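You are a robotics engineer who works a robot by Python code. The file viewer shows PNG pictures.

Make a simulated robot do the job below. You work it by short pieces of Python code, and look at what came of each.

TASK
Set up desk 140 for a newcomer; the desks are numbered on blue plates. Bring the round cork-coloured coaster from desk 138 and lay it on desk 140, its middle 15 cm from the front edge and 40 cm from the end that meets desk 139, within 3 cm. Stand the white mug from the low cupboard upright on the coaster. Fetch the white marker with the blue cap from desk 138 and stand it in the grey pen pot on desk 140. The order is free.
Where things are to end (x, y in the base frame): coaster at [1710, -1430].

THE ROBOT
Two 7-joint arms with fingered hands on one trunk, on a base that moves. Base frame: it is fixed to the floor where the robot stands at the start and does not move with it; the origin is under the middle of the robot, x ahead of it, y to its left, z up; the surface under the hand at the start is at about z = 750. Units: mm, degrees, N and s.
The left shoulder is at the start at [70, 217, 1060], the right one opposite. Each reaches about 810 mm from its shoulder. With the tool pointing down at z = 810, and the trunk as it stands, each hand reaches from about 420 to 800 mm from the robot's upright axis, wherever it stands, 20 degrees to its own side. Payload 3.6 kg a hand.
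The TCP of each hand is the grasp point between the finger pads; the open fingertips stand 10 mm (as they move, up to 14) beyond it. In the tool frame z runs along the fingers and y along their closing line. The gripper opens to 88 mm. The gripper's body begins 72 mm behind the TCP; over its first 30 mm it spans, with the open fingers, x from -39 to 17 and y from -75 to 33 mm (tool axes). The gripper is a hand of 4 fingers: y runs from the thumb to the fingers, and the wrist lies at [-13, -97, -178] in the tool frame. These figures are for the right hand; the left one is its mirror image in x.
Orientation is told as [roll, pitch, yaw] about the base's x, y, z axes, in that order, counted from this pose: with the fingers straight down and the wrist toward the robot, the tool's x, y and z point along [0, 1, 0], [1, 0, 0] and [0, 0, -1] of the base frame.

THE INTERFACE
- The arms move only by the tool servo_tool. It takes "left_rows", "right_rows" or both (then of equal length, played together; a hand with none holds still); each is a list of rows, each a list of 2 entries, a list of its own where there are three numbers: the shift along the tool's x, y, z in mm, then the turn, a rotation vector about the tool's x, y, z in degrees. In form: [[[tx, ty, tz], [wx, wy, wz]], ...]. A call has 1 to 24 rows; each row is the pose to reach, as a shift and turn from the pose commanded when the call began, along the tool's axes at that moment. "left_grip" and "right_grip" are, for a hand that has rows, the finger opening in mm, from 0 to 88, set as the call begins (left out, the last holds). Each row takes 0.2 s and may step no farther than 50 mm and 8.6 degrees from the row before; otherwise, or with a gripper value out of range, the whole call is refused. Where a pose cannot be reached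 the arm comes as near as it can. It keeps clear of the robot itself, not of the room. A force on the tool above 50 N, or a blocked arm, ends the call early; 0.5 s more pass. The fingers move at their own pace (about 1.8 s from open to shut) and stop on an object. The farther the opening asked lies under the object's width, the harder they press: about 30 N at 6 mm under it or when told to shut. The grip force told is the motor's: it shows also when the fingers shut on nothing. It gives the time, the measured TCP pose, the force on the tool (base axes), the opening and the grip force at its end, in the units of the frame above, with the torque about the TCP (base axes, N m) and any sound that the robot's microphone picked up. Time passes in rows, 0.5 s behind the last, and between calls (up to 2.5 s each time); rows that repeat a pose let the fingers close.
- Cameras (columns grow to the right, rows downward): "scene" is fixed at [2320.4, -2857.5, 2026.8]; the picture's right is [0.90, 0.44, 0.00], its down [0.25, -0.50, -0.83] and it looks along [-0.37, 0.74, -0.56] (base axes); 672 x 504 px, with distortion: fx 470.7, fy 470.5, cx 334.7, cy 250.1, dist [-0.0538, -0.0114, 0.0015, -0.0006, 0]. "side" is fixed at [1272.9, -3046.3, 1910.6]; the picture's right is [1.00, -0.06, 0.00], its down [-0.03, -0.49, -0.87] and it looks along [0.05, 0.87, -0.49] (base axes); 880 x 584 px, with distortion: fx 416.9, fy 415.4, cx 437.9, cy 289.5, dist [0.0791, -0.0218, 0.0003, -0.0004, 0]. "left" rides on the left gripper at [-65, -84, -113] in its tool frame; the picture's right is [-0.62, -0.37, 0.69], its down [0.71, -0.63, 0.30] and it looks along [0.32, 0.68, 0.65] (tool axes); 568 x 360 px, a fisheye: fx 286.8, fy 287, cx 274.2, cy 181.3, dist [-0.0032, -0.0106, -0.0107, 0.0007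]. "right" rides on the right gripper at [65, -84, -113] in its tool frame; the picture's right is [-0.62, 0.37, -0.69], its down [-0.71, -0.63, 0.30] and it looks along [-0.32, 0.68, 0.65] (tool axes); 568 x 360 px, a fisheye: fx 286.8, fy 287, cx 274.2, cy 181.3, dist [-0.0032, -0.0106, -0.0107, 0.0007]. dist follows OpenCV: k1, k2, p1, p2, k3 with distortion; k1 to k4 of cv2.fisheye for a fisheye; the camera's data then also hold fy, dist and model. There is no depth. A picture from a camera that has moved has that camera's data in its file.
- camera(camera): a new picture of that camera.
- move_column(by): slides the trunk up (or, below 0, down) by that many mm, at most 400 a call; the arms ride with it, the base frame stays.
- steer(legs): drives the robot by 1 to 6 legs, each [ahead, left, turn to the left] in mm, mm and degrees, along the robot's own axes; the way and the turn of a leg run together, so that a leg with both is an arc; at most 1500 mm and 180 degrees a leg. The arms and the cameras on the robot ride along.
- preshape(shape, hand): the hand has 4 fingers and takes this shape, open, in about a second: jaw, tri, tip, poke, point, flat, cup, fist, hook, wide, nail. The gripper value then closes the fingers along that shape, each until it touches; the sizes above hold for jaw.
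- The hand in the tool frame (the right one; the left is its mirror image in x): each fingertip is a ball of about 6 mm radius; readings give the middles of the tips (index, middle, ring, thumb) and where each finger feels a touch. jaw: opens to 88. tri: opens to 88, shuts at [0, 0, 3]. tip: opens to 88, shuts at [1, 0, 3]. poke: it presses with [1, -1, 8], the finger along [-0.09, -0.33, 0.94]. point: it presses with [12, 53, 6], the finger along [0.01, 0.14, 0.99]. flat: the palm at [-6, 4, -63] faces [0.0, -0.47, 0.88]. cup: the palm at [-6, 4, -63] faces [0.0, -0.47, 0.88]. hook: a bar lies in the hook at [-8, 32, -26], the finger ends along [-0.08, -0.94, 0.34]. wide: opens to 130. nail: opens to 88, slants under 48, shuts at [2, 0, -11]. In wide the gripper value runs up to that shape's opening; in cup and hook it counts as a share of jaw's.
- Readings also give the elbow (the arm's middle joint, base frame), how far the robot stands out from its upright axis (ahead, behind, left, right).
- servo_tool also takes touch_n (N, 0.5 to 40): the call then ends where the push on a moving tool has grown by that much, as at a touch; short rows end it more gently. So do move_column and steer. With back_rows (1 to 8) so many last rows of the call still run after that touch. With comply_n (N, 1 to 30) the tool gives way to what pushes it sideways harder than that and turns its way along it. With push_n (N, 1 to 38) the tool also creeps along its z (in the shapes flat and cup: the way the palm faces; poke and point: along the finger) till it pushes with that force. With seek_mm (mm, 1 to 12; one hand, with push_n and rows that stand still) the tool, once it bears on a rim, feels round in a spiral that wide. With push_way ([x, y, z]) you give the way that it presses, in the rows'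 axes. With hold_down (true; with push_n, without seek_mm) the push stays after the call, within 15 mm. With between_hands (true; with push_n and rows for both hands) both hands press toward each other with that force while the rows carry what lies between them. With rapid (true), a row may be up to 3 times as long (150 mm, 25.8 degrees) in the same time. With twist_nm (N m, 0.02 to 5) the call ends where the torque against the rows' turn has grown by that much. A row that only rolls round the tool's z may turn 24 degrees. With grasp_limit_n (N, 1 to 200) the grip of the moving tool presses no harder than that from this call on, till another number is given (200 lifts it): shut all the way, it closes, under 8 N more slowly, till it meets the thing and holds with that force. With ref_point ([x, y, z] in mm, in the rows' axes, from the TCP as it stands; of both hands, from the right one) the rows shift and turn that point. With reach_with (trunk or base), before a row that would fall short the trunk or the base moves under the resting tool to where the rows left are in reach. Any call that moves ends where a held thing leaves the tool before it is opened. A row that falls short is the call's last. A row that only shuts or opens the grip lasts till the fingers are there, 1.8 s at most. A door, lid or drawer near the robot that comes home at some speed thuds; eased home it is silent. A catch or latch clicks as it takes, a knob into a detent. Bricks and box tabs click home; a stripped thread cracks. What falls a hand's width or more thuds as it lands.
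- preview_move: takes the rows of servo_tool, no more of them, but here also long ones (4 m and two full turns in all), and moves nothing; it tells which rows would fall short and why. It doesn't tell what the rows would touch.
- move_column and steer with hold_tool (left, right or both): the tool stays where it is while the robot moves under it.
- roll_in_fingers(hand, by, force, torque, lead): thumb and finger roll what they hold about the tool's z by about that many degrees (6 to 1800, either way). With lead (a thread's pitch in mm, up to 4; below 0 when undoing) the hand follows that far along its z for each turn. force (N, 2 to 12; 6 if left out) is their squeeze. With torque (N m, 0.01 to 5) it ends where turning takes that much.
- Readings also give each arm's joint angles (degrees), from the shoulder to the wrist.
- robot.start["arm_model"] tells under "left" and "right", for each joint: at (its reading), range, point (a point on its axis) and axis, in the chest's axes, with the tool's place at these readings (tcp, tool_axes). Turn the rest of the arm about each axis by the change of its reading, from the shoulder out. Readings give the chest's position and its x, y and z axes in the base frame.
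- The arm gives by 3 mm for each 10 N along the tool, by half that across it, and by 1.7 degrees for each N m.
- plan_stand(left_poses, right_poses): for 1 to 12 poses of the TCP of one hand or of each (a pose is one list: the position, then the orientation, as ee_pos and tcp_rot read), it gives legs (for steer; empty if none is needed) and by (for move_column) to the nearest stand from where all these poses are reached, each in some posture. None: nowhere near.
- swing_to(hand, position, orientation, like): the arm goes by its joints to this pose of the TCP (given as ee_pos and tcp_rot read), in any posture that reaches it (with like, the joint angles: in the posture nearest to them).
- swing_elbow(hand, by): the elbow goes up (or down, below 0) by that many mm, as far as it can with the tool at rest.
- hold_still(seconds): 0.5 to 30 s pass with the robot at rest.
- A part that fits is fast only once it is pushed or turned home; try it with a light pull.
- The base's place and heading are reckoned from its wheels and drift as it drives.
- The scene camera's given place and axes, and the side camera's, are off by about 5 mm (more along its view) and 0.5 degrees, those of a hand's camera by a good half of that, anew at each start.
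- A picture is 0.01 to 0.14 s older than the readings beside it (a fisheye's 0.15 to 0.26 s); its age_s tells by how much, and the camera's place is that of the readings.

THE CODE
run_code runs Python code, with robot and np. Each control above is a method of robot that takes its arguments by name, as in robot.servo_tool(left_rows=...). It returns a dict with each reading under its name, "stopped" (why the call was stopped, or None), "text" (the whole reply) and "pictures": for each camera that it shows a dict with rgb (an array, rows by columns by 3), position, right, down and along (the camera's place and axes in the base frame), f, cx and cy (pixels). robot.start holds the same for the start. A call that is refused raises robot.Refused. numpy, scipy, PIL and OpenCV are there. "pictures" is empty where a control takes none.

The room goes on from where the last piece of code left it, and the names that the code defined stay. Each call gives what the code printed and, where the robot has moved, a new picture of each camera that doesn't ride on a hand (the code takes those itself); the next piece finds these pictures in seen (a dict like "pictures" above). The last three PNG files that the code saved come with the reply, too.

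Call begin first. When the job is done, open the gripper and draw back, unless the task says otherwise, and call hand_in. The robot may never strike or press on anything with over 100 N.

Request:
begin()

```text
The code runs in /workdir/runs/start0.
time: 0.0
left_ee_pos: [310.0, 475.8, 958.6]
left_tcp_rot: [0.0, 0.0, 0.0]
left_force: [-0.1, 0.2, 0.6]
left_torque: [0.0, 0.03, 0.01]
left_finger_gap: 87.5
left_gripper_force: 0.0
left_shape: jaw
left_fingertips: [[-4.2, 49.2, 1.5], [9.2, 50.5, 3.2], [23.6, 50.0, -0.4], [0.0, -49.3, 1.2]]
left_joint angles: [-35.4, 47.2, 76.0, 128.3, 80.1, -96.6, -3.7]
left_elbow: [-18.1, 444.4, 920.1]
right_ee_pos: [433.4, 31.3, 992.9]
right_tcp_rot: [0.1, 0.0, 0.0]
right_force: [-0.4, -0.6, -0.7]
right_torque: [0.0, 0.02, -0.01]
right_finger_gap: 87.9
right_gripper_force: 0.0
right_shape: jaw
right_fingertips: [[4.3, 48.7, 2.3], [-9.2, 50.1, 3.7], [-22.6, 49.7, 0.4], [0.1, -49.6, 0.2]]
right_joint angles: [110.8, 23.9, -88.4, 114.8, -105.6, 91.6, -89.5]
right_elbow: [317.9, -303.9, 1154.6]
trunk travel left (down, up): [-550.0, 390.0]
robot x, y, heading: [1.0, -0.7, -0.1]
stands out: [498.0, 315.0, 530.0, 373.0]
chest position: [-0.1, 1.3, 1059.9]
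chest axes: [[1.0, 0.0, 0.0], [0.0, 1.0, 0.0], [0.0, 0.0, 1.0]]
at 0 s; pictures: scene, side
```

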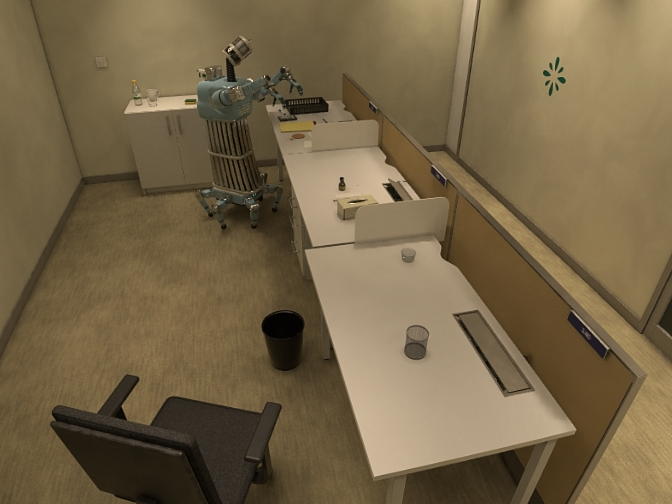

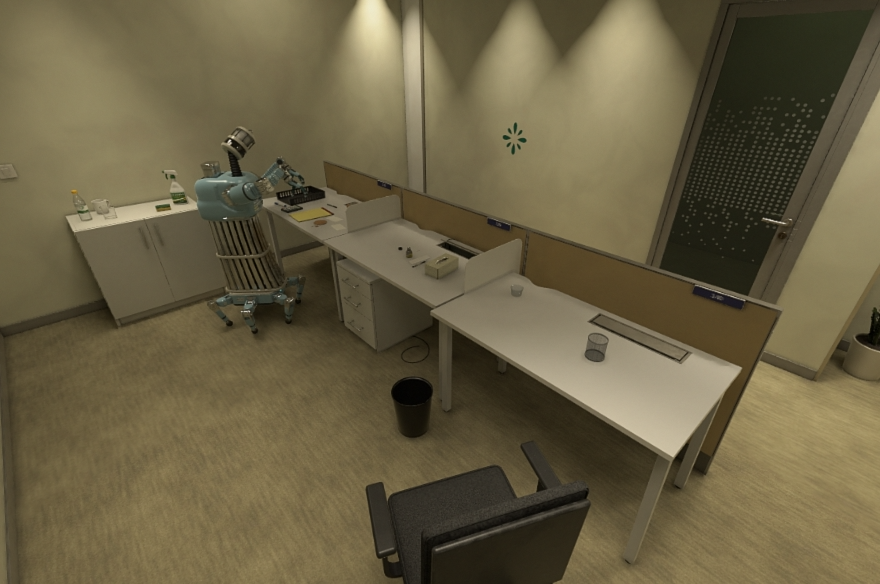

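```python
import numpy as np, cv2
from PIL import Image
print(robot.start.keys())
print(robot.start['text'][:300])
print(robot.start['arm_model'])
for k,v in robot.start['pictures'].items():
    print(k,{a:b for a,b in v.items() if a!='rgb'})
L=robot.camera(camera='left');R=robot.camera(camera='right')
print(L['text'])
print({a:b for a,b in L['pictures']['left'].items() if a!='rgb'})
def save(img,name,sc=1):
    if sc!=1: img=cv2.resize(img,None,fx=sc,fy=sc,interpolation=cv2.INTER_CUBIC)
    Image.fromarray(img).save(name)
save(L['pictures']['left']['rgb'],'l.png',2);save(R['pictures']['right']['rgb'],'r.png',2)
save(robot.start['pictures']['side']['rgb'][130:350,40:460],'s.png',3)
```

```text
dict_keys(['stopped', 'text', 'time', 'left_ee_pos', 'left_tcp_rot', 'left_force', 'left_torque', 'left_finger_gap', 'left_gripper_force', 'left_shape', 'left_fingertips', 'left_joint angles', 'left_elbow', 'right_ee_pos', 'right_tcp_rot', 'right_force', 'right_torque', 'right_finger_gap', 'right_gripper_force', 'right_shape', 'right_fingertips', 'right_joint angles', 'right_elbow', 'trunk travel left (down, up)', 'robot x, y, heading', 'stands out', 'chest position', 'chest axes', 'pictures', 'arm_model'])
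time: 0.0
left_ee_pos: [310.0, 475.8, 958.6]
left_tcp_rot: [0.0, 0.0, 0.0]
left_force: [-0.1, 0.2, 0.6]
left_torque: [0.0, 0.03, 0.01]
left_finger_gap: 87.5
left_gripper_force: 0.0
left_shape: jaw
left_fingertips: [[-4.2, 49.2, 1.5], [9.2, 50.5, 3.2], [23.6, 50.0, -0.4], [0.0, -49.3, 1.2]]
left_join
{'left': {'at': [-35.36, 47.22, 75.96, 128.26, 80.09, -96.62, -3.67], 'range': [[-66.0, 170.0], [-23.0, 147.0], [-147.0, 147.0], [2.0, 144.0], [-164.0, 164.0], [-115.0, 115.0], [-172.0, 172.0]], 'point': [[70.0, 149.2, 0.0], [70.0, 217.2, 0.0], [37.3, 278.2, -46.1], [-21.2, 439.9, -140.7], [55.5, 475.1, -74.3], [214.0, 488.9, 76.9], [247.1, 488.9, 33.0]], 'axis': [[0.0, -1.0, 0.0], [0.8155, 0.0, -0.5787], [0.3931, -0.7339, 0.5539], [0.6881, -0.1648, -0.7066], [-0.7223, -0.0629, -0.6887], [0.0505, -0.998, 0.0382], [-0.6019, 0.0001, 0.7986]], 'slides': [False, False, False, False, False, False, False], 'tcp': [310.9, 476.3, -100.9], 'tool_axes': [[0.0006, 1.0, 0.0003], [1.0, -0.0006, 0.0001], [0.0001, 0.0003, -1.0]]}, 'right': {'at': [110.78, 23.86, -88.44, 114.81, -105.56, 91.63, -89.47], 'range': [[-66.0, 170.0], [-23.0, 147.0], [-147.0, 147.0], [2.0, 144.0], [-164.0, 164.0], [-115.0, 115.0], [-172.0, 172.0]], 'point': [[70.0, -149.2, 0.0], [70.0, -217.2, 0.0], [141.1, -250.8, 27.0], [317.8, -302.6, 94.9], [342.4, -198.9, 107.3], [337.0, 20.5, 111.1], [370.1, 20.5, 67.1]], 'axis': [[0.0, -1.0, 0.0], [0.3548, 0.0, -0.9349], [0.8551, -0.4044, 0.3245], [-0.365, -0.0249, 0.9307], [-0.0245, 0.9996, 0.0171], [-0.7987, -0.0093, -0.6017], [0.6017, 0.0001, -0.7987]], 'slides': [False, False, False, False, False, False, False], 'tcp': [433.9, 33.1, -66.8], 'tool_axes': [[0.0, 1.0, 0.0001], [1.0, 0.0, -0.0001], [-0.0001, 0.0001, -1.0]]}}
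scene {'position': array([ 2320.4, -2857.5,  2026.8]), 'right': array([0.8966, 0.4428, 0.    ]), 'down': array([ 0.2484, -0.5029, -0.8279]), 'along': array([-0.3666,  0.7423, -0.5609]), 'f': 470.7, 'cx': 334.7, 'cy': 250.1, 'fy': 470.5, 'dist': array([-0.0538, -0.0114,  0.0015, -0.0006,  0.    ]), 'model': 'radial', 'age_s': 0.032}
right {'position': array([ 350. ,   98.2, 1106.1]), 'right': array([ 0.3693, -0.6192,  0.6929]), 'down': array([-0.6295, -0.7152, -0.3038]), 'along': array([ 0.6837, -0.324 , -0.654 ]), 'f': 286.8, 'cx': 274.2, 'cy': 181.3, 'fy': 287.0, 'dist': array([-0.0032, -0.0106, -0.0107,  0.0007]), 'model': 'fisheye', 'age_s': 0.215}
left {'position': array([ 225.7,  410.2, 1072.8]), 'right': array([-0.3684, -0.6188, -0.6938]), 'down': array([-0.6301,  0.7149, -0.3031]), 'along': array([ 0.6836,  0.3255, -0.6533]), 'f': 286.8, 'cx': 274.2, 'cy': 181.3, 'fy': 287.0, 'dist': array([-0.0032, -0.0106, -0.0107,  0.0007]), 'model': 'fisheye', 'age_s': 0.207}
side {'position': array([ 1272.9, -3046.3,  1910.6]), 'right': array([ 0.9984, -0.0562,  0.    ]), 'down': array([-0.0277, -0.4923, -0.87  ]), 'along': array([ 0.0489,  0.8686, -0.4931]), 'f': 416.9, 'cx': 437.9, 'cy': 289.5, 'fy': 415.4, 'dist': array([ 0.0791, -0.0218,  0.0003, -0.0004,  0.    ]), 'model': 'radial', 'age_s': 0.044}
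taken
{'position': array([ 225.7,  410.2, 1072.8]), 'right': array([-0.3684, -0.6188, -0.6938]), 'down': array([-0.6301,  0.7149, -0.3031]), 'along': array([ 0.6836,  0.3255, -0.6533]), 'f': 286.8, 'cx': 274.2, 'cy': 181.3, 'fy': 287.0, 'dist': array([-0.0032, -0.0106, -0.0107,  0.0007]), 'model': 'fisheye', 'age_s': 0.207}
at 0 s; pictures: l.png, r.png, s.png
```

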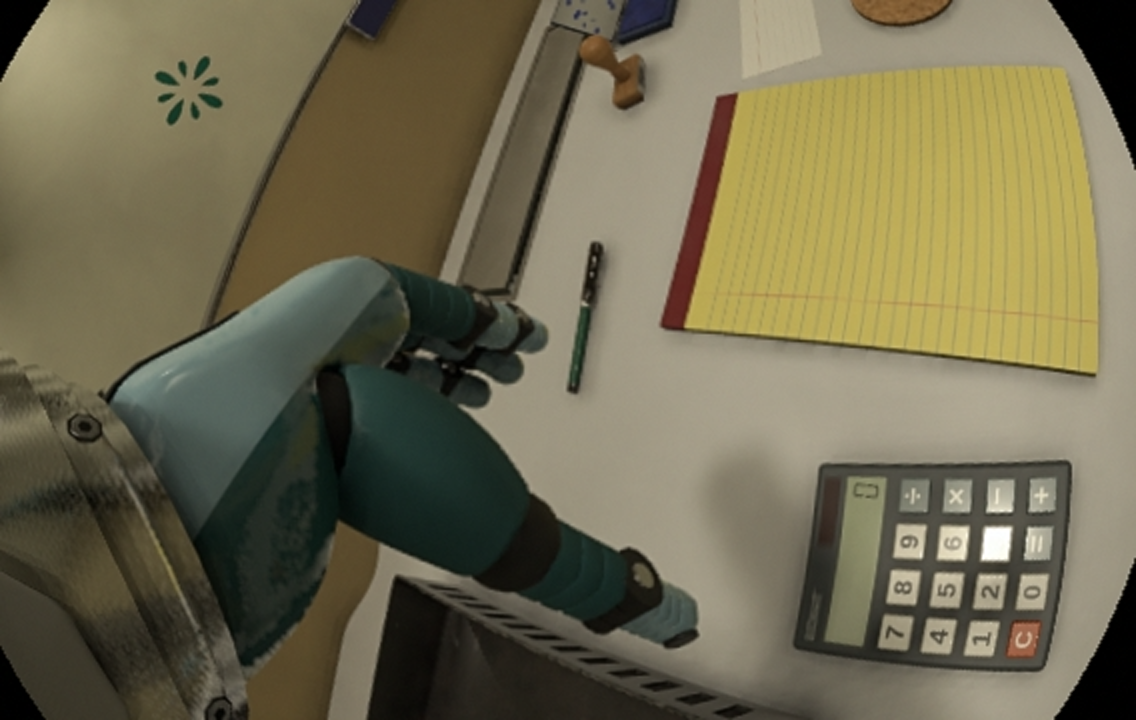

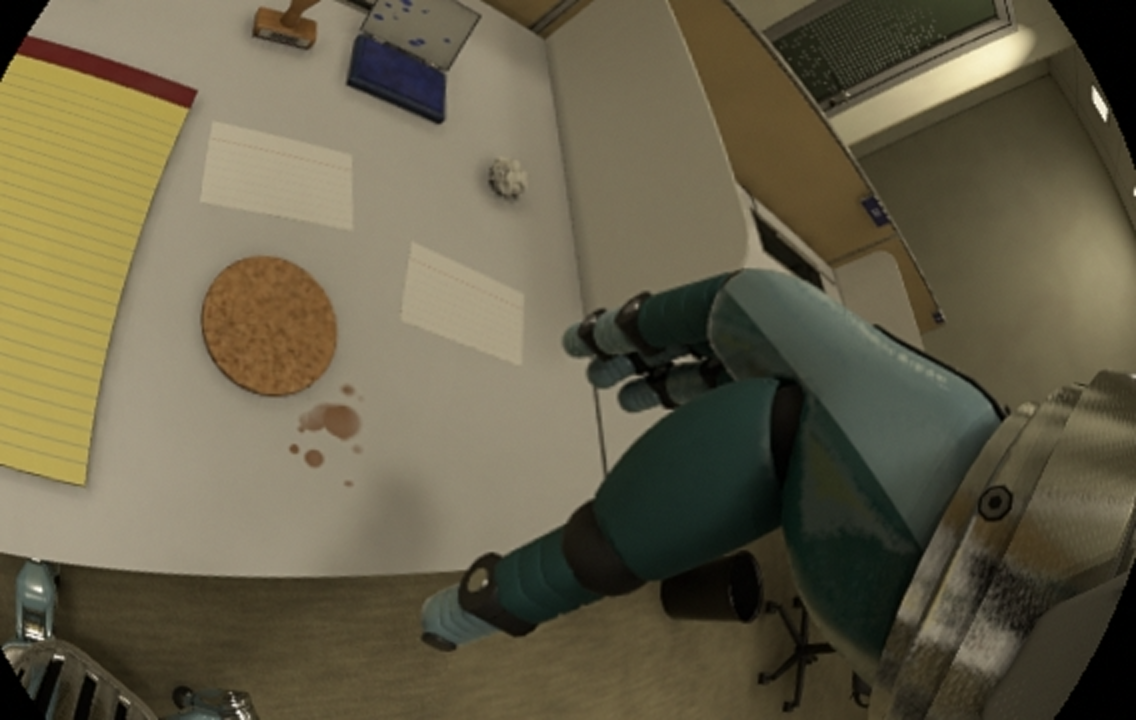

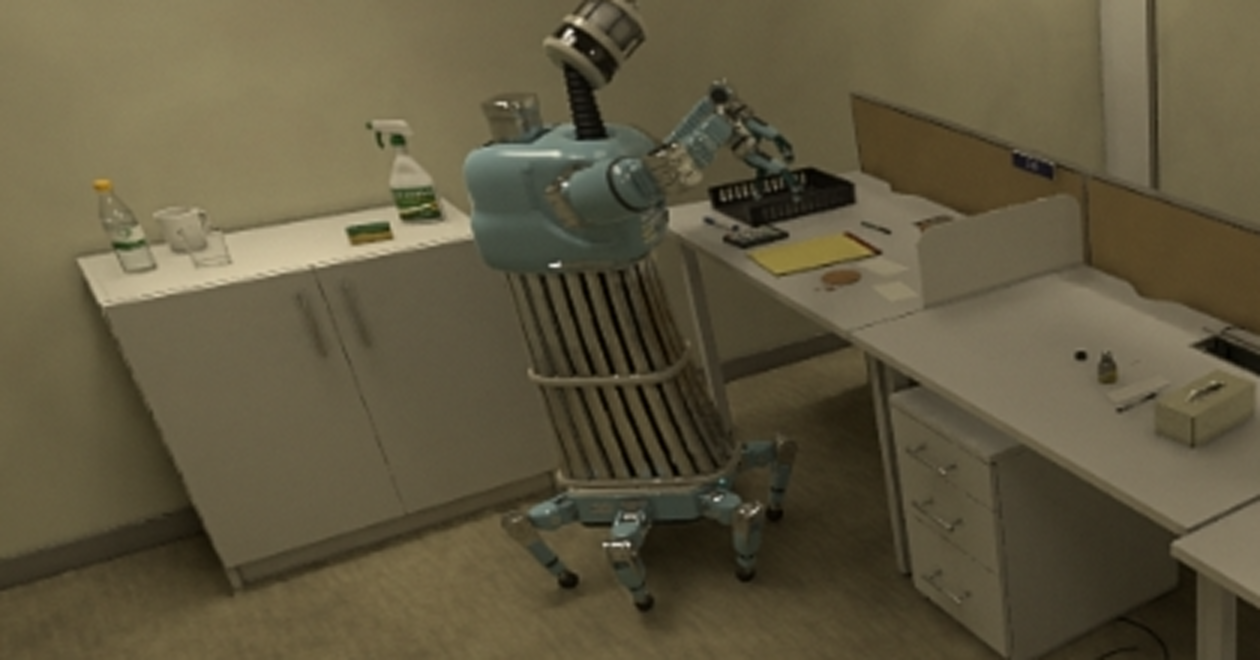

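```python
from scipy.spatial.transform import Rotation as Rot
def K(p): return np.array([[p['f'],0,p['cx']],[0,p['fy'],p['cy']],[0,0,1.]])
def Rc(p):
    M=np.stack([p['right'],p['down'],p['along']],1)
    u,s,vt=np.linalg.svd(M); return u@vt
def ray(p,u,v):
    if p['model']=='fisheye':
        x=(u-p['cx'])/p['f'];y=(v-p['cy'])/p['fy'];td=np.hypot(x,y);k=p['dist']
        th=td
        for i in range(30):
            f=th*(1+k[0]*th**2+k[1]*th**4+k[2]*th**6+k[3]*th**8)-td
            df=1+3*k[0]*th**2+5*k[1]*th**4+7*k[2]*th**6+9*k[3]*th**8
            th-=f/df
        d=np.array([np.sin(th)*x/max(td,1e-9),np.sin(th)*y/max(td,1e-9),np.cos(th)])
    else:
        q=cv2.undistortPointsIter(np.array([[[u,v]]],float),K(p),p['dist'],None,None,(3,100,1e-9))[0,0]
        d=np.array([q[0],q[1],1]);d/=np.linalg.norm(d)
    return Rc(p)@d
def onz(p,u,v,z):
    d=ray(p,u,v);return p['position']+d*(z-p['position'][2])/d[2]
def proj(p,X):
    X=np.atleast_2d(np.array(X,float));c=(X-p['position'])@Rc(p)
    if p['model']=='fisheye':
        r=np.hypot(c[:,0],c[:,1]);th=np.arctan2(r,c[:,2]);k=p['dist']
        td=th*(1+k[0]*th**2+k[1]*th**4+k[2]*th**6+k[3]*th**8)
        return np.stack([p['cx']+p['f']*td*c[:,0]/np.maximum(r,1e-9),p['cy']+p['fy']*td*c[:,1]/np.maximum(r,1e-9)],1)
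    return cv2.projectPoints(c,np.zeros(3),np.zeros(3),K(p),p['dist'])[0][:,0]
def tri(obs):
    A=np.zeros((3,3));b=np.zeros(3)
    for p,u,v in obs:
        d=ray(p,u,v);M=np.eye(3)-np.outer(d,d);A+=M;b+=M@p['position']
    X=np.linalg.solve(A,b)
    return X,[np.round(proj(p,X)[0]-[u,v],1) for p,u,v in obs]
def ortho(p,x0,x1,y0,y1,z,res=1.,grid=100):
    xs=np.arange(x0,x1,res);ys=np.arange(y1,y0,-res)
    XX,YY=np.meshgrid(xs,ys);P=np.stack([XX.ravel(),YY.ravel(),np.full(XX.size,z)],1)
    uv=proj(p,P).astype(np.float32)
    c=(P-p['position'])@Rc(p)
    ang=np.degrees(np.arctan2(np.hypot(c[:,0],c[:,1]),c[:,2]))
    uv[ang>(68 if p['model']=='fisheye' else 58)]=-10
    im=cv2.remap(p['rgb'],uv[:,0].reshape(XX.shape),uv[:,1].reshape(XX.shape),cv2.INTER_CUBIC)
    if grid:
        o=im.copy()
        for x in np.arange(np.ceil(x0/grid)*grid,x1,grid):
            u=int(round((x-x0)/res));cv2.line(o,(u,0),(u,im.shape[0]),(0,255,255),1)
        for y in np.arange(np.ceil(y0/grid)*grid,y1,grid):
            v=int(round((y1-y)/res));cv2.line(o,(0,v),(im.shape[1],v),(0,255,255),1)
        im=cv2.addWeighted(im,.75,o,.25,0)
        for x in np.arange(np.ceil(x0/grid)*grid,x1,grid):
            u=int(round((x-x0)/res));cv2.putText(im,str(int(x)),(u+2,12),0,.4,(255,0,0),1)
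        for y in np.arange(np.ceil(y0/grid)*grid,y1,grid):
            v=int(round((y1-y)/res));cv2.putText(im,str(int(y)),(2,v-2),0,.4,(255,0,0),1)
    return im
np.set_printoptions(precision=1,suppress=True)
S0=robot.start['pictures']['scene'];D0=robot.start['pictures']['side']
L0=L['pictures']['left'];R0=R['pictures']['right']
for nm,a,b in [('140 front near',(374,477),(672,456)),('140 back near',(576,430),(741,367)),('140 front far',(305,250),(431,311)),('penpot bottom',(415,355),(595,358)),('coaster',(298,136.5),(320,222.5)),('bin top',(283,323),(412,390)),('mug',(153,96),(100,206)),('cup corner',(124,111),(75,232))]:
    print(nm,tri([(S0,*a),(D0,*b)]),onz(S0,*a,750),onz(D0,*b,750))
save(ortho(S0,-1500,2800,-2600,1500,750,4,500),'a.png')
save(ortho(D0,-1500,2800,-2600,1500,750,4,500),'b.png')
save(ortho(D0,-1500,2800,-2600,1500,0,4,500),'c.png')
```

```text
140 front near (array([ 2093. , -2139.7,   738.8]), [array([ 0.2, -1.5]), array([0.7, 1.3])]) [ 2096.2 -2150.4   750. ] [ 2085.7 -2143.5   750. ]
140 back near (array([ 2614.1, -1718.7,   739.3]), [array([ 0. , -1.6]), array([0.6, 1.1])]) [ 2612.  -1734.5   750. ] [ 2604.3 -1723.7   750. ]
140 front far (array([ 1341.1, -1203.7,   732.5]), [array([ 0. , -0.6]), array([0.1, 0.5])]) [ 1356.7 -1230.6   750. ] [ 1339.6 -1225.8   750. ]
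penpot bottom (array([ 2045.4, -1626. ,   730.6]), [array([ 0.1, -1.1]), array([0.3, 0.9])]) [ 2051.  -1649.9   750. ] [ 2033.7 -1643.    750. ]
coaster (array([522.9, 143.1, 731.7]), [array([-0. , -0.9]), array([0.2, 0.9])]) [558.1  84.2 750. ] [529.4 112.5 750. ]
bin top (array([ 1227.5, -1280.2,   262.5]), [array([ 0. , -0.2]), array([0.1, 0.2])]) [ 1530.1 -1717.2   750. ] [ 1240.7 -1801.3   750. ]
mug (array([-1147.1,   331.1,   806.3]), [array([-0.3, -1.5]), array([0.8, 1.8])]) [-1265.5   439.4   750. ] [-1303.9   549.3   750. ]
cup corner (array([-1063.8,  -101.5,   781.5]), [array([0.1, 0.6]), array([-0.3, -0.7])]) [-1163.4   -19.6   750. ] [-1118.1   -33.5   750. ]
at 0 s; pictures: a.png, b.png, c.png
```

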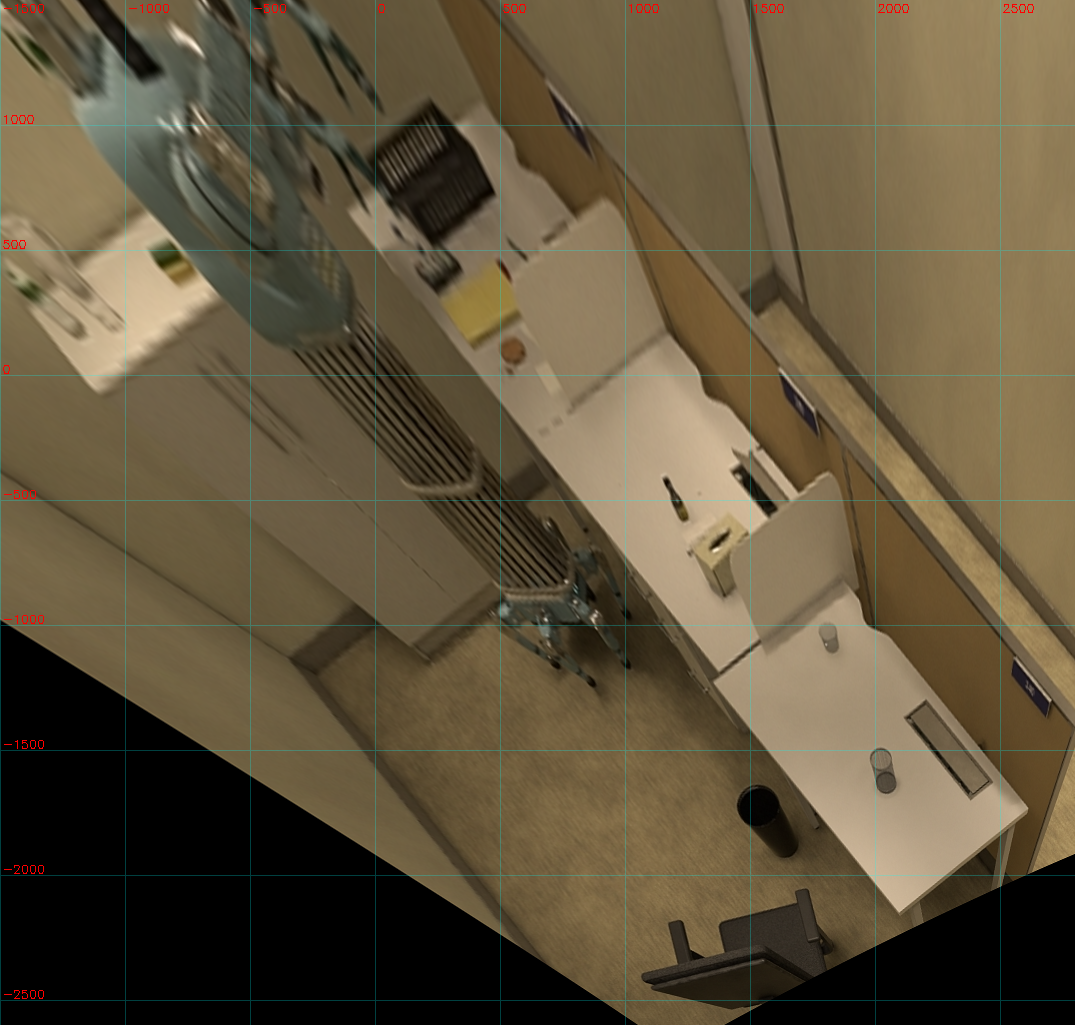

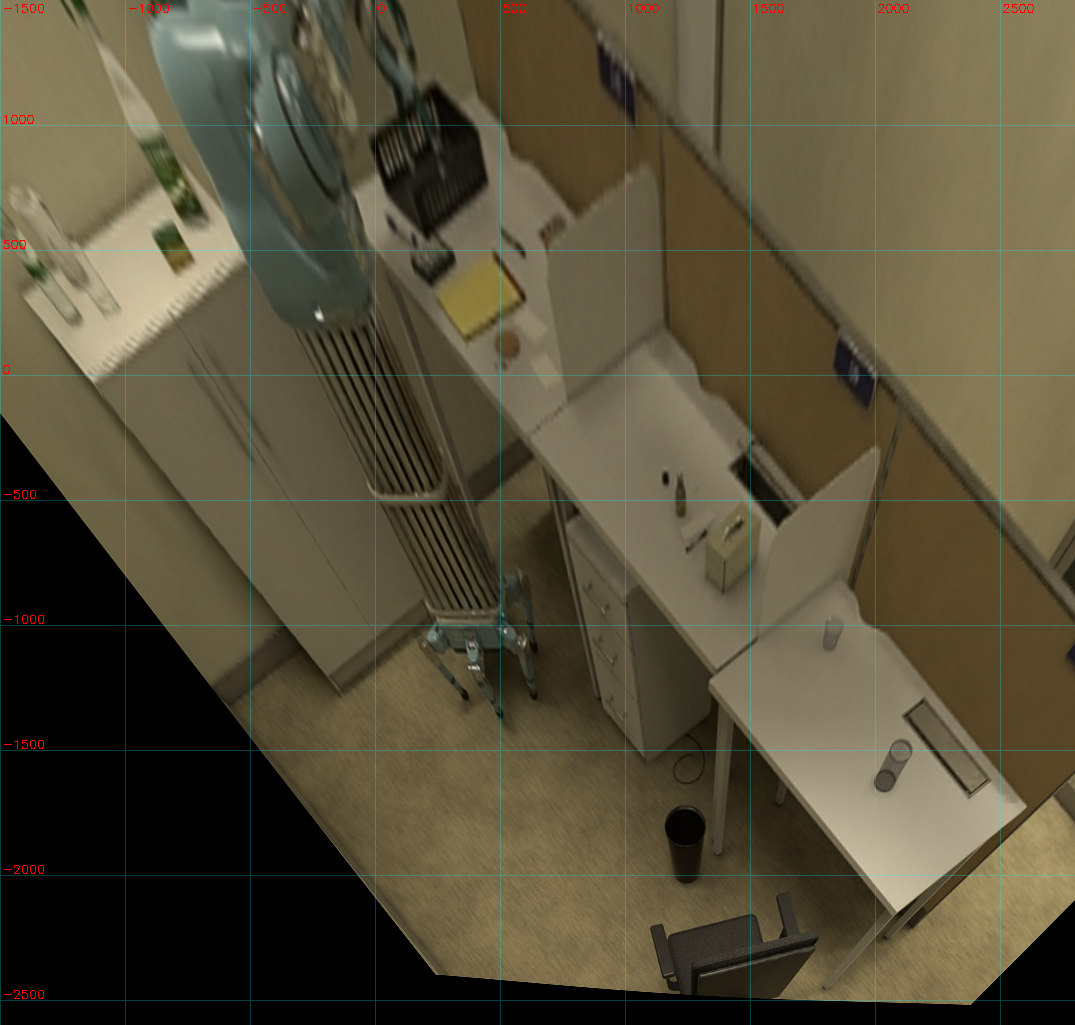

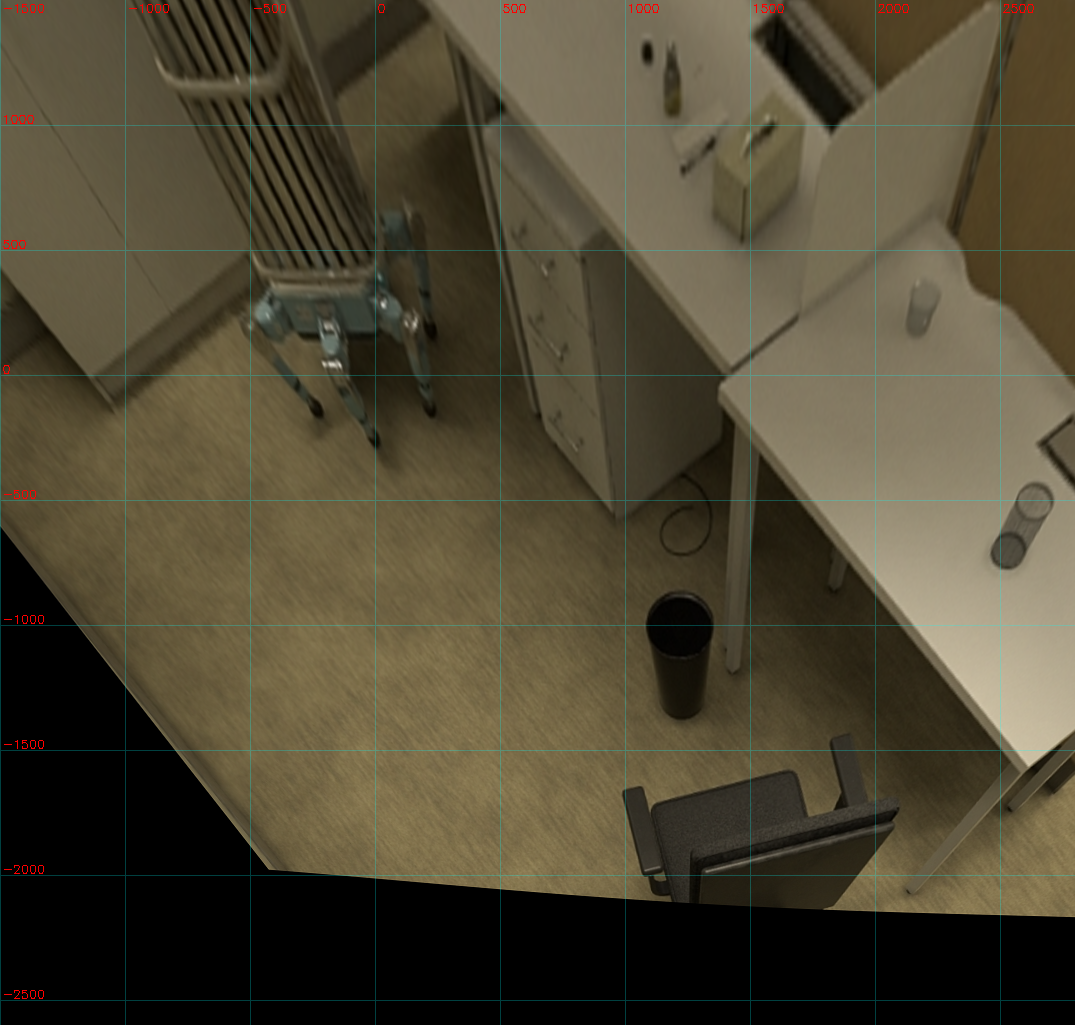

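```python
save(ortho(R0,300,850,-250,350,750,.6,50),'a.png')
save(ortho(L0,0,800,0,800,750,.8,50),'b.png')
save(S0['rgb'][80:170,250:370],'c.png',8)
```

```text
at 0 s; pictures: a.png, b.png, c.png
```

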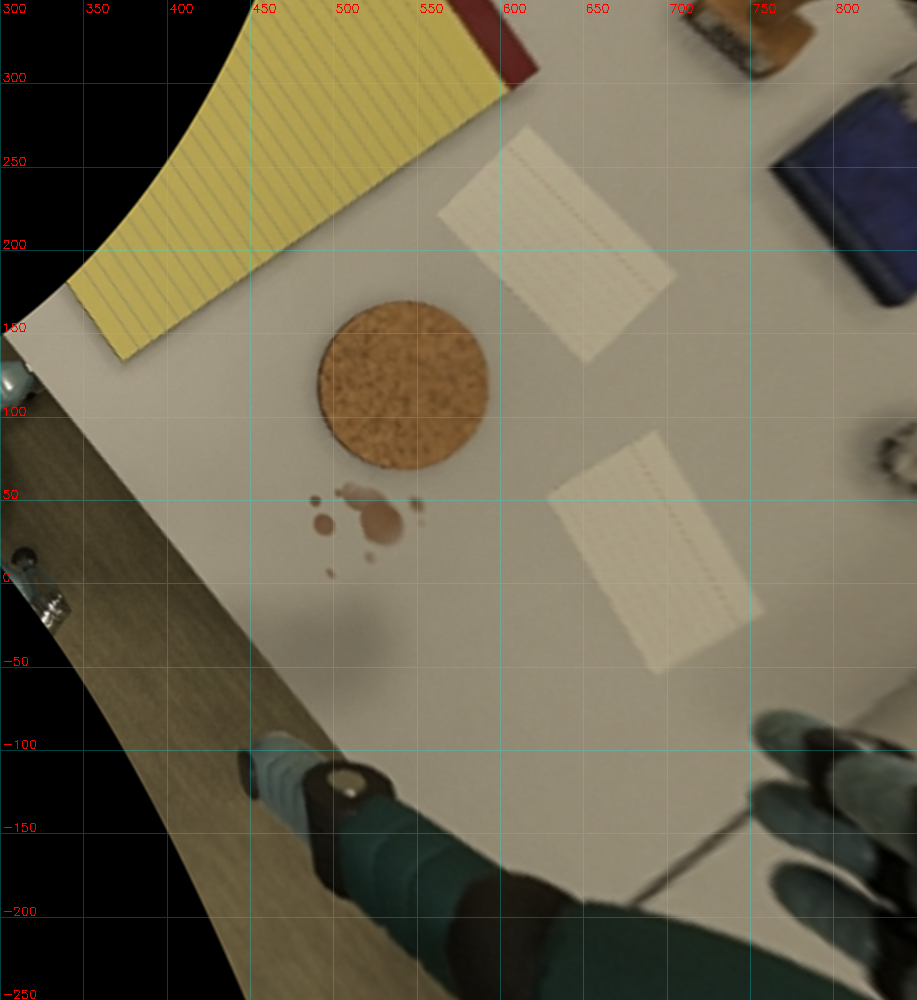

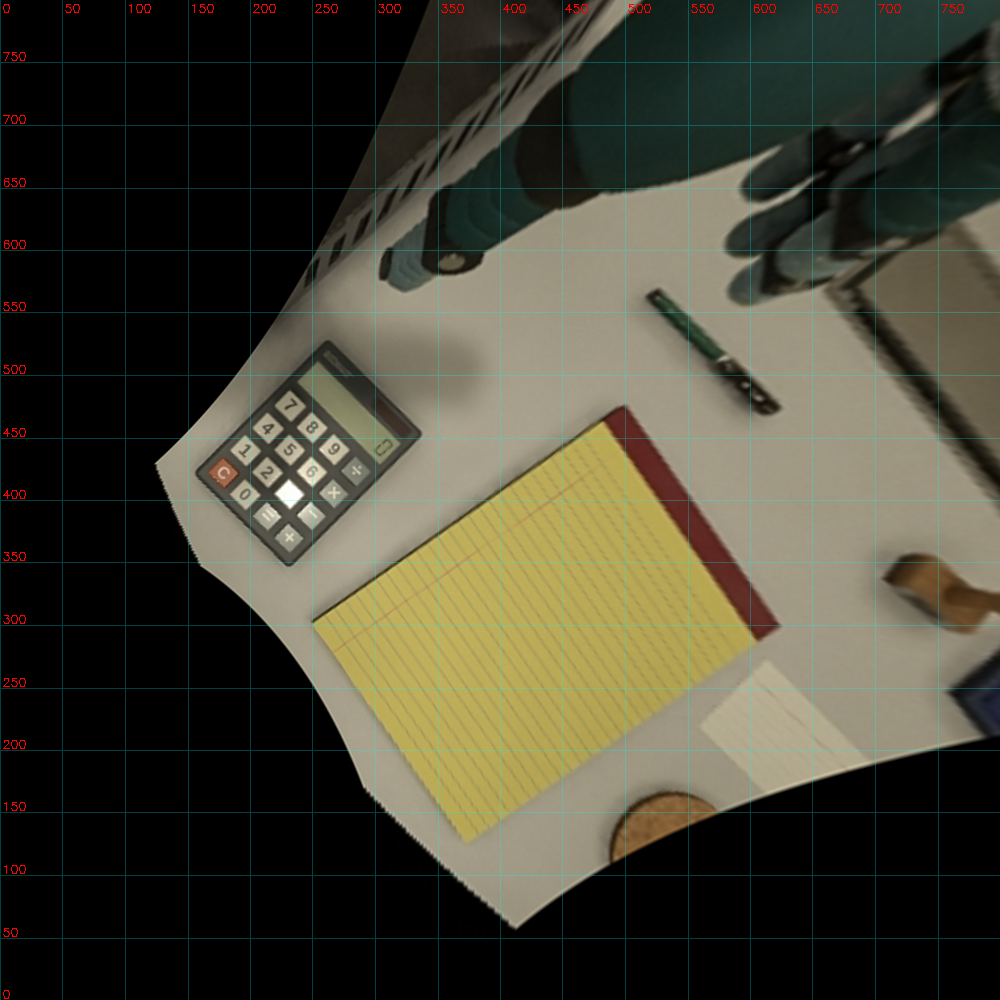

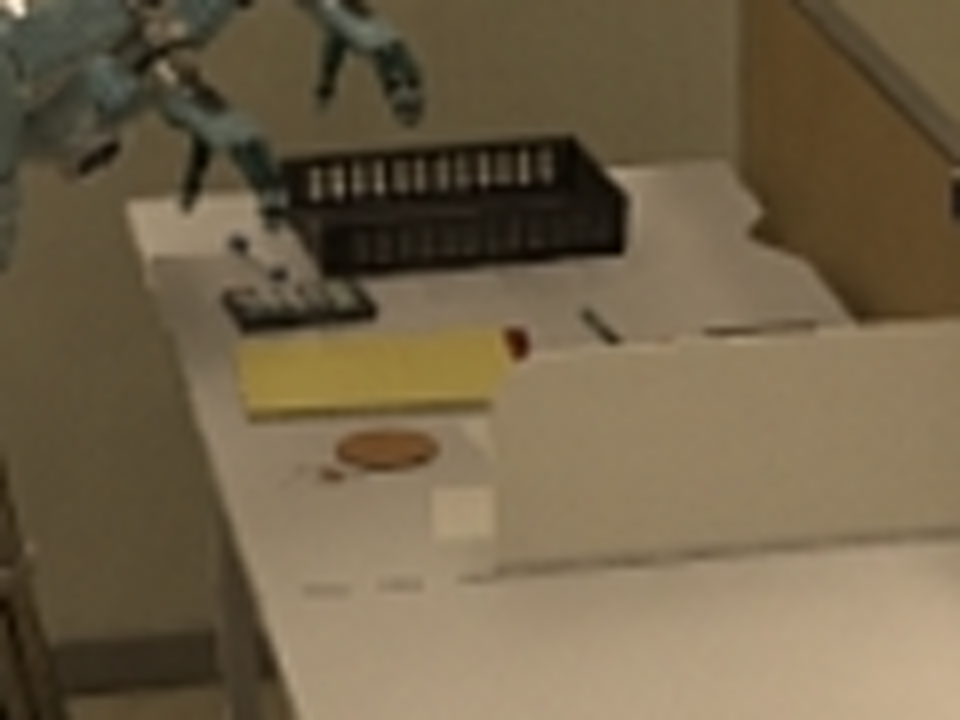

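```python
RB=np.array([[0,1,0],[1,0,0],[0,0,-1.]])
def Rof(rpy): return Rot.from_euler('xyz',rpy,degrees=True).as_matrix()@RB
def rpyof(Rm): return Rot.from_matrix(Rm@RB.T).as_euler('xyz',degrees=True)
ST=dict(robot.start)
def upd(r):
    for k,v in r.items():
        if k not in('pictures',): ST[k]=v
    return r
def pose(h): return np.array(ST[h+'_ee_pos'],float),Rof(ST[h+'_tcp_rot'])
def brief(r,hs=('left','right')):
    s='t=%.1f stop=%s base=%s chestz=%s'%(r.get('time',-1),r.get('stopped'),r.get('robot x, y, heading'),r.get('chest position',[0,0,0])[2])
    for h in hs:
        s+='\n  %s pos %s rot %s F %s T %s gap %s gf %s\n     J %s elb %s'%(h,r.get(h+'_ee_pos'),r.get(h+'_tcp_rot'),r.get(h+'_force'),r.get(h+'_torque'),r.get(h+'_finger_gap'),r.get(h+'_gripper_force'),r.get(h+'_joint angles'),r.get(h+'_elbow'))
    known=set(robot.start.keys())
    for k in r:
        if k not in known: s+='\n  * %s: %s'%(k,r[k])
    extra=[l for l in r['text'].split('\n') if l.split(':')[0] not in r]
    if extra: s+='\n  >> '+' | '.join(extra)
    print(s)
def rows_to(h,P,Rm=None,step=30,astep=6,hold=0,n=None):
    p0,R0_=pose(h)
    if Rm is None: Rm=R0_
    elif np.shape(Rm)==(3,): Rm=Rof(Rm)
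    d=R0_.T@(np.array(P,float)-p0);w=Rot.from_matrix(R0_.T@Rm).as_rotvec(degrees=True)
    if n is None: n=int(max(1,np.ceil(np.linalg.norm(d)/step),np.ceil(np.linalg.norm(w)/astep)))
    rows=[[list(map(float,d*(i+1)/n)),list(map(float,w*(i+1)/n))] for i in range(n)]
    return rows+[rows[-1]]*hold
def go(h,P,Rm=None,step=30,astep=6,hold=0,grip=None,quiet=False,**kw):
    if Rm is None: Rm=pose(h)[1]
    for it in range(8):
        rows=rows_to(h,P,Rm,step,astep,hold)
        a={h+'_rows':rows[:24]}
        if grip is not None: a[h+'_grip']=grip
        r=upd(robot.servo_tool(**a,**kw))
        if len(rows)<=24 or r['stopped']: break
    if not quiet: brief(r,(h,))
    return r
def rel(h,d,**kw):
    p,Rm=pose(h); return go(h,p+np.array(d,float),Rm,**kw)
def prev(h,P,Rm=None,n=6):
    r=robot.preview_move(**{h+'_rows':rows_to(h,P,Rm,n=n)});print(r['text'][:900]);return r
def grip(h,g,n=1,**kw):
    r=upd(robot.servo_tool(**{h+'_rows':[[[0,0,0],[0,0,0]]]*n,h+'_grip':g},**kw));brief(r,(h,));return r
def cam(c): return robot.camera(camera=c)['pictures'][c]
def steer(legs,**kw):
    r=upd(robot.steer(legs=legs,**kw));brief(r);print(r['stands out']);return r
r=steer([[0,0,39]])
L1=cam('left');R1=cam('right')
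save(L1['rgb'],'l.png',2);save(R1['rgb'],'r.png',2)
save(ortho(L1,-200,500,300,900,750,.7,50),'b.png')
```

```text
t=4.7 stop=None base=[-2.1, 0.2, 38.3] chestz=1059.9
  left pos [-52.1, 566.2, 958.9] rot [0.1, -0.1, 38.5] F [-0.2, 0.0, 0.3] T [-0.01, -0.02, -0.05] gap 87.6 gf 0.0
     J [-35.3, 47.3, 75.9, 128.2, 80.1, -96.6, -3.6] elb [-290.5, 332.9, 919.9]
  right pos [319.3, 296.3, 993.0] rot [0.0, 0.0, 38.6] F [0.6, 0.5, 0.3] T [0.02, -0.01, 0.02] gap 87.9 gf 0.0
     J [110.8, 23.8, -88.4, 114.9, -105.5, 91.7, -89.4] elb [435.7, -37.0, 1154.2]
[498.0, 318.0, 531.0, 370.0]
at 5 s; pictures: scene, side, l.png, r.png, b.png
```

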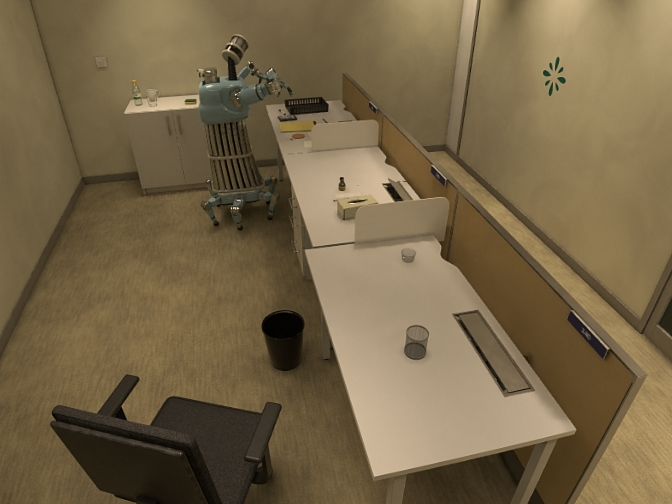

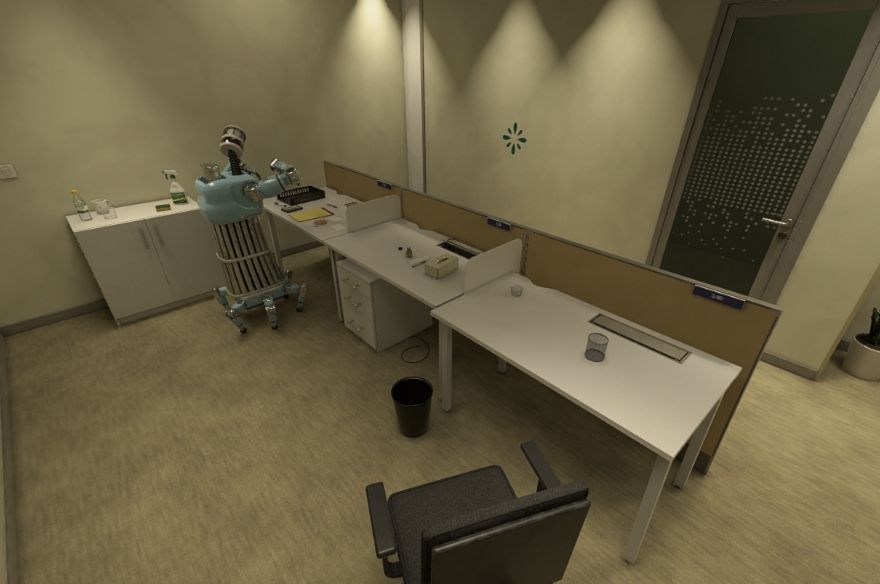

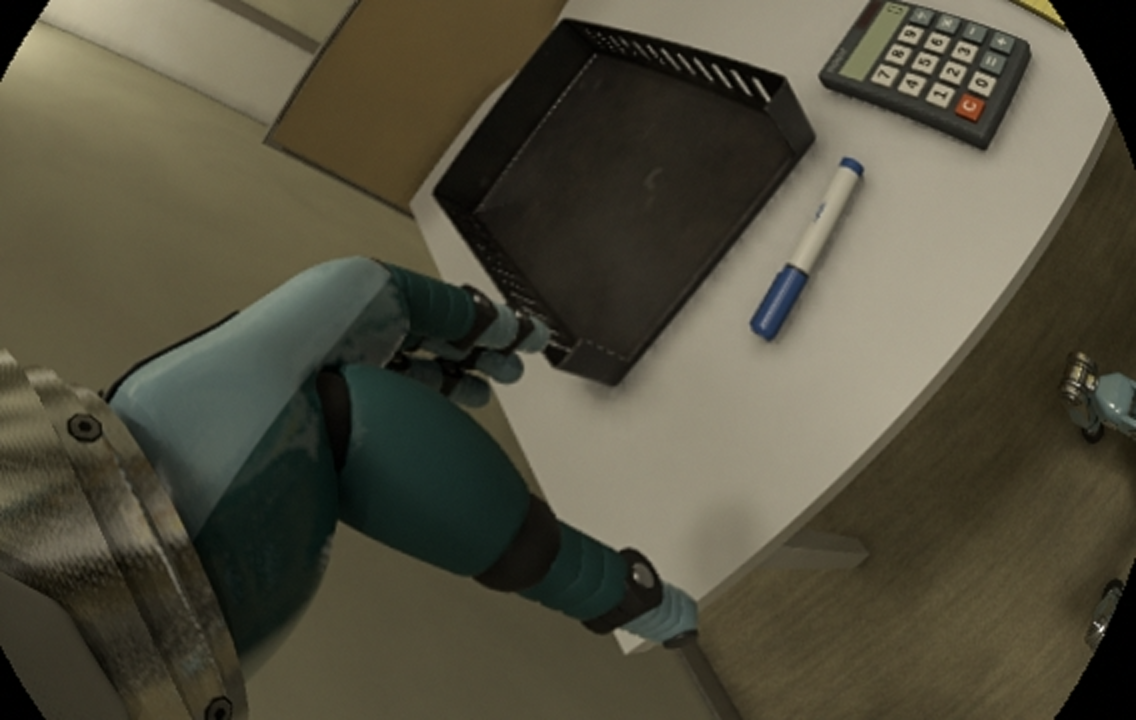

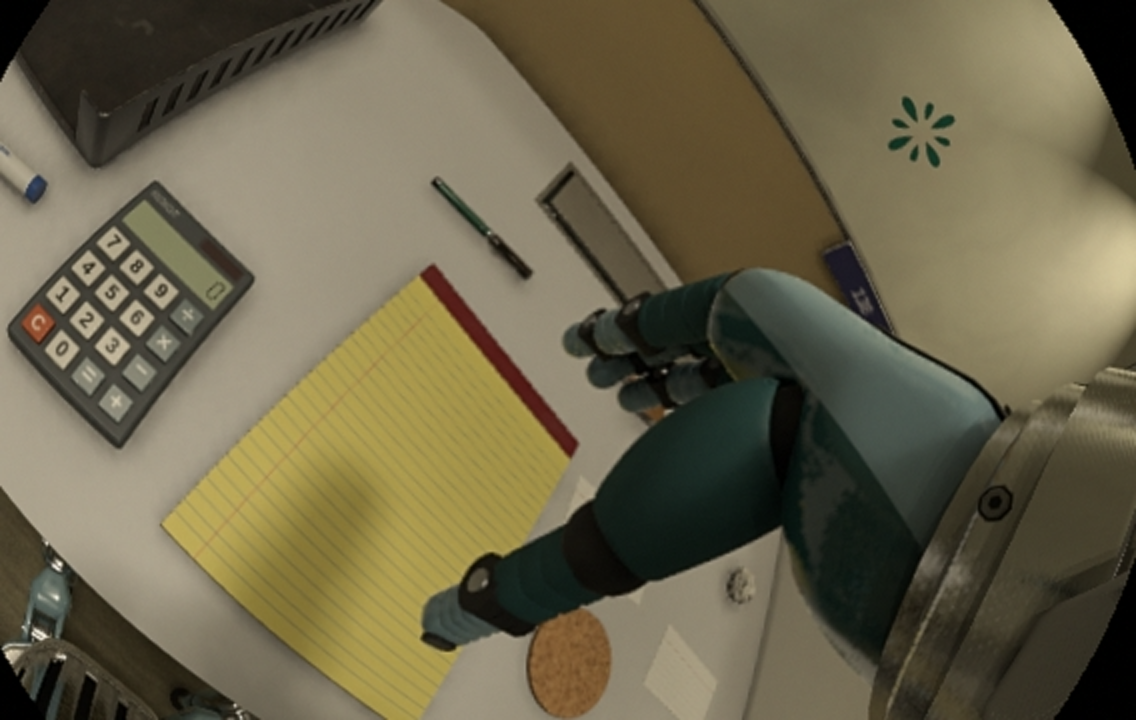

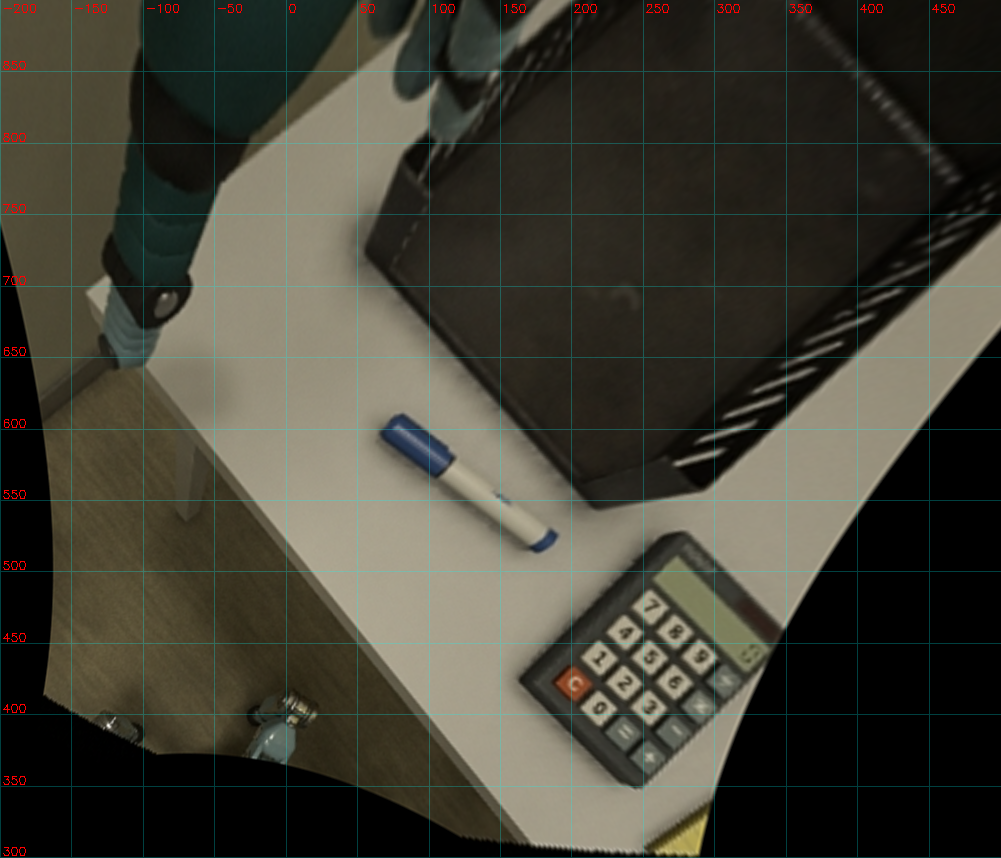

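```python
r=upd(robot.preshape(shape='wide',hand='right'));print(r['right_fingertips'],r['right_finger_gap'])
prev('right',[541,119,860],[0,0,39])
prev('right',[541,119,755],[0,0,39])
prev('left',[140,550,860],[0,0,54])
prev('left',[140,550,758],[0,0,54])
```

```text
[[4.9, 70.2, -12.1], [-9.0, 69.7, -11.0], [-23.7, 69.3, -13.2], [0.1, -69.6, -11.8]] 128.3
every row is in reach
right fingertips at the last pose, as now bent (base frame): [[592.0, 166.0, 872.0], [600.0, 155.0, 871.0], [609.0, 145.0, 873.0], [486.0, 75.0, 872.0]]
every row is in reach
right fingertips at the last pose, as now bent (base frame): [[592.0, 166.0, 767.0], [600.0, 155.0, 766.0], [609.0, 145.0, 768.0], [486.0, 75.0, 767.0]]
every row is in reach
left fingertips at the last pose, as now bent (base frame): [[172.0, 587.0, 858.0], [162.0, 596.0, 857.0], [150.0, 604.0, 860.0], [110.0, 510.0, 859.0]]
every row is in reach
left fingertips at the last pose, as now bent (base frame): [[172.0, 586.0, 756.0], [162.0, 596.0, 755.0], [150.0, 604.0, 758.0], [110.0, 509.0, 757.0]]
at 6 s; pictures: scene, side
```

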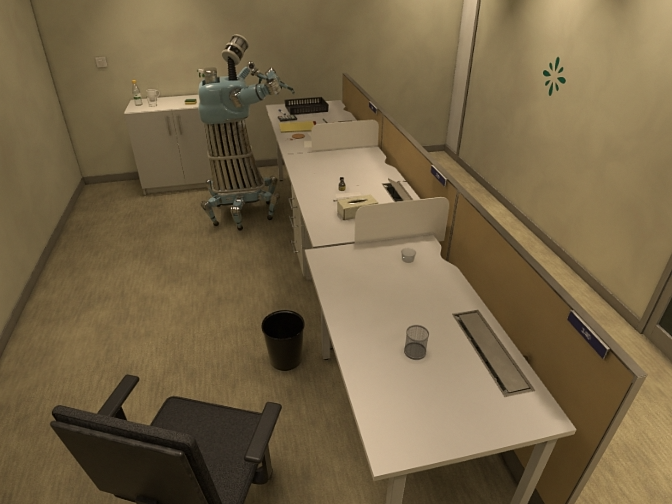

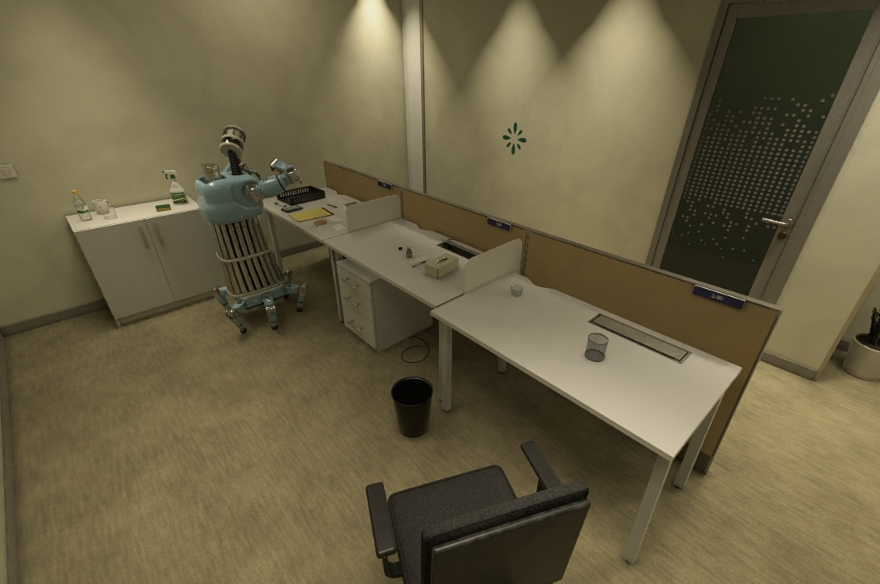

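```python
go('right',[541,119,900],[0,0,39],hold=1)
R2=cam('right')
go('right',[541,119,810],[0,0,39],hold=1,grip=118)
print(ST['right_fingertips'])
R3=cam('right')
save(R2['rgb'],'l.png',2);save(R3['rgb'],'r.png',2)
save(np.hstack([ortho(R2,440,640,20,220,755,.4,50),ortho(R3,440,640,20,220,755,.4,50)]),'b.png')
```

```text
t=8.0 stop=None base=[-2.2, 0.2, 38.3] chestz=1059.9
  right pos [541.5, 117.2, 899.3] rot [0.0, 0.2, 39.1] F [0.6, 1.1, 0.4] T [-0.01, 0.03, -0.01] gap 129.8 gf 0.1
     J [98.5, 76.3, -95.9, 124.5, -115.7, 66.7, -126.6] elb [426.1, -273.6, 1074.9]
  * right joints allow a turn about the tool's z of: [320.0, -30.0]
t=9.3 stop=None base=[-2.2, 0.2, 38.3] chestz=1064.1
  right pos [538.9, 118.4, 810.1] rot [0.1, 0.0, 39.0] F [0.2, -0.7, 0.7] T [-0.02, -0.01, 0.0] gap 118.3 gf 0.0
     J [88.8, 74.2, -102.6, 122.6, -130.4, 56.8, -118.4] elb [431.5, -268.3, 1057.8]
  * right joints allow a turn about the tool's z of: [310.0, -30.0]
[[5.1, 61.1, -4.6], [-9.8, 64.3, -6.2], [-22.4, 65.4, -9.2], [0.7, -60.0, -4.9]]
at 9 s; pictures: scene, side, l.png, r.png, b.png
```

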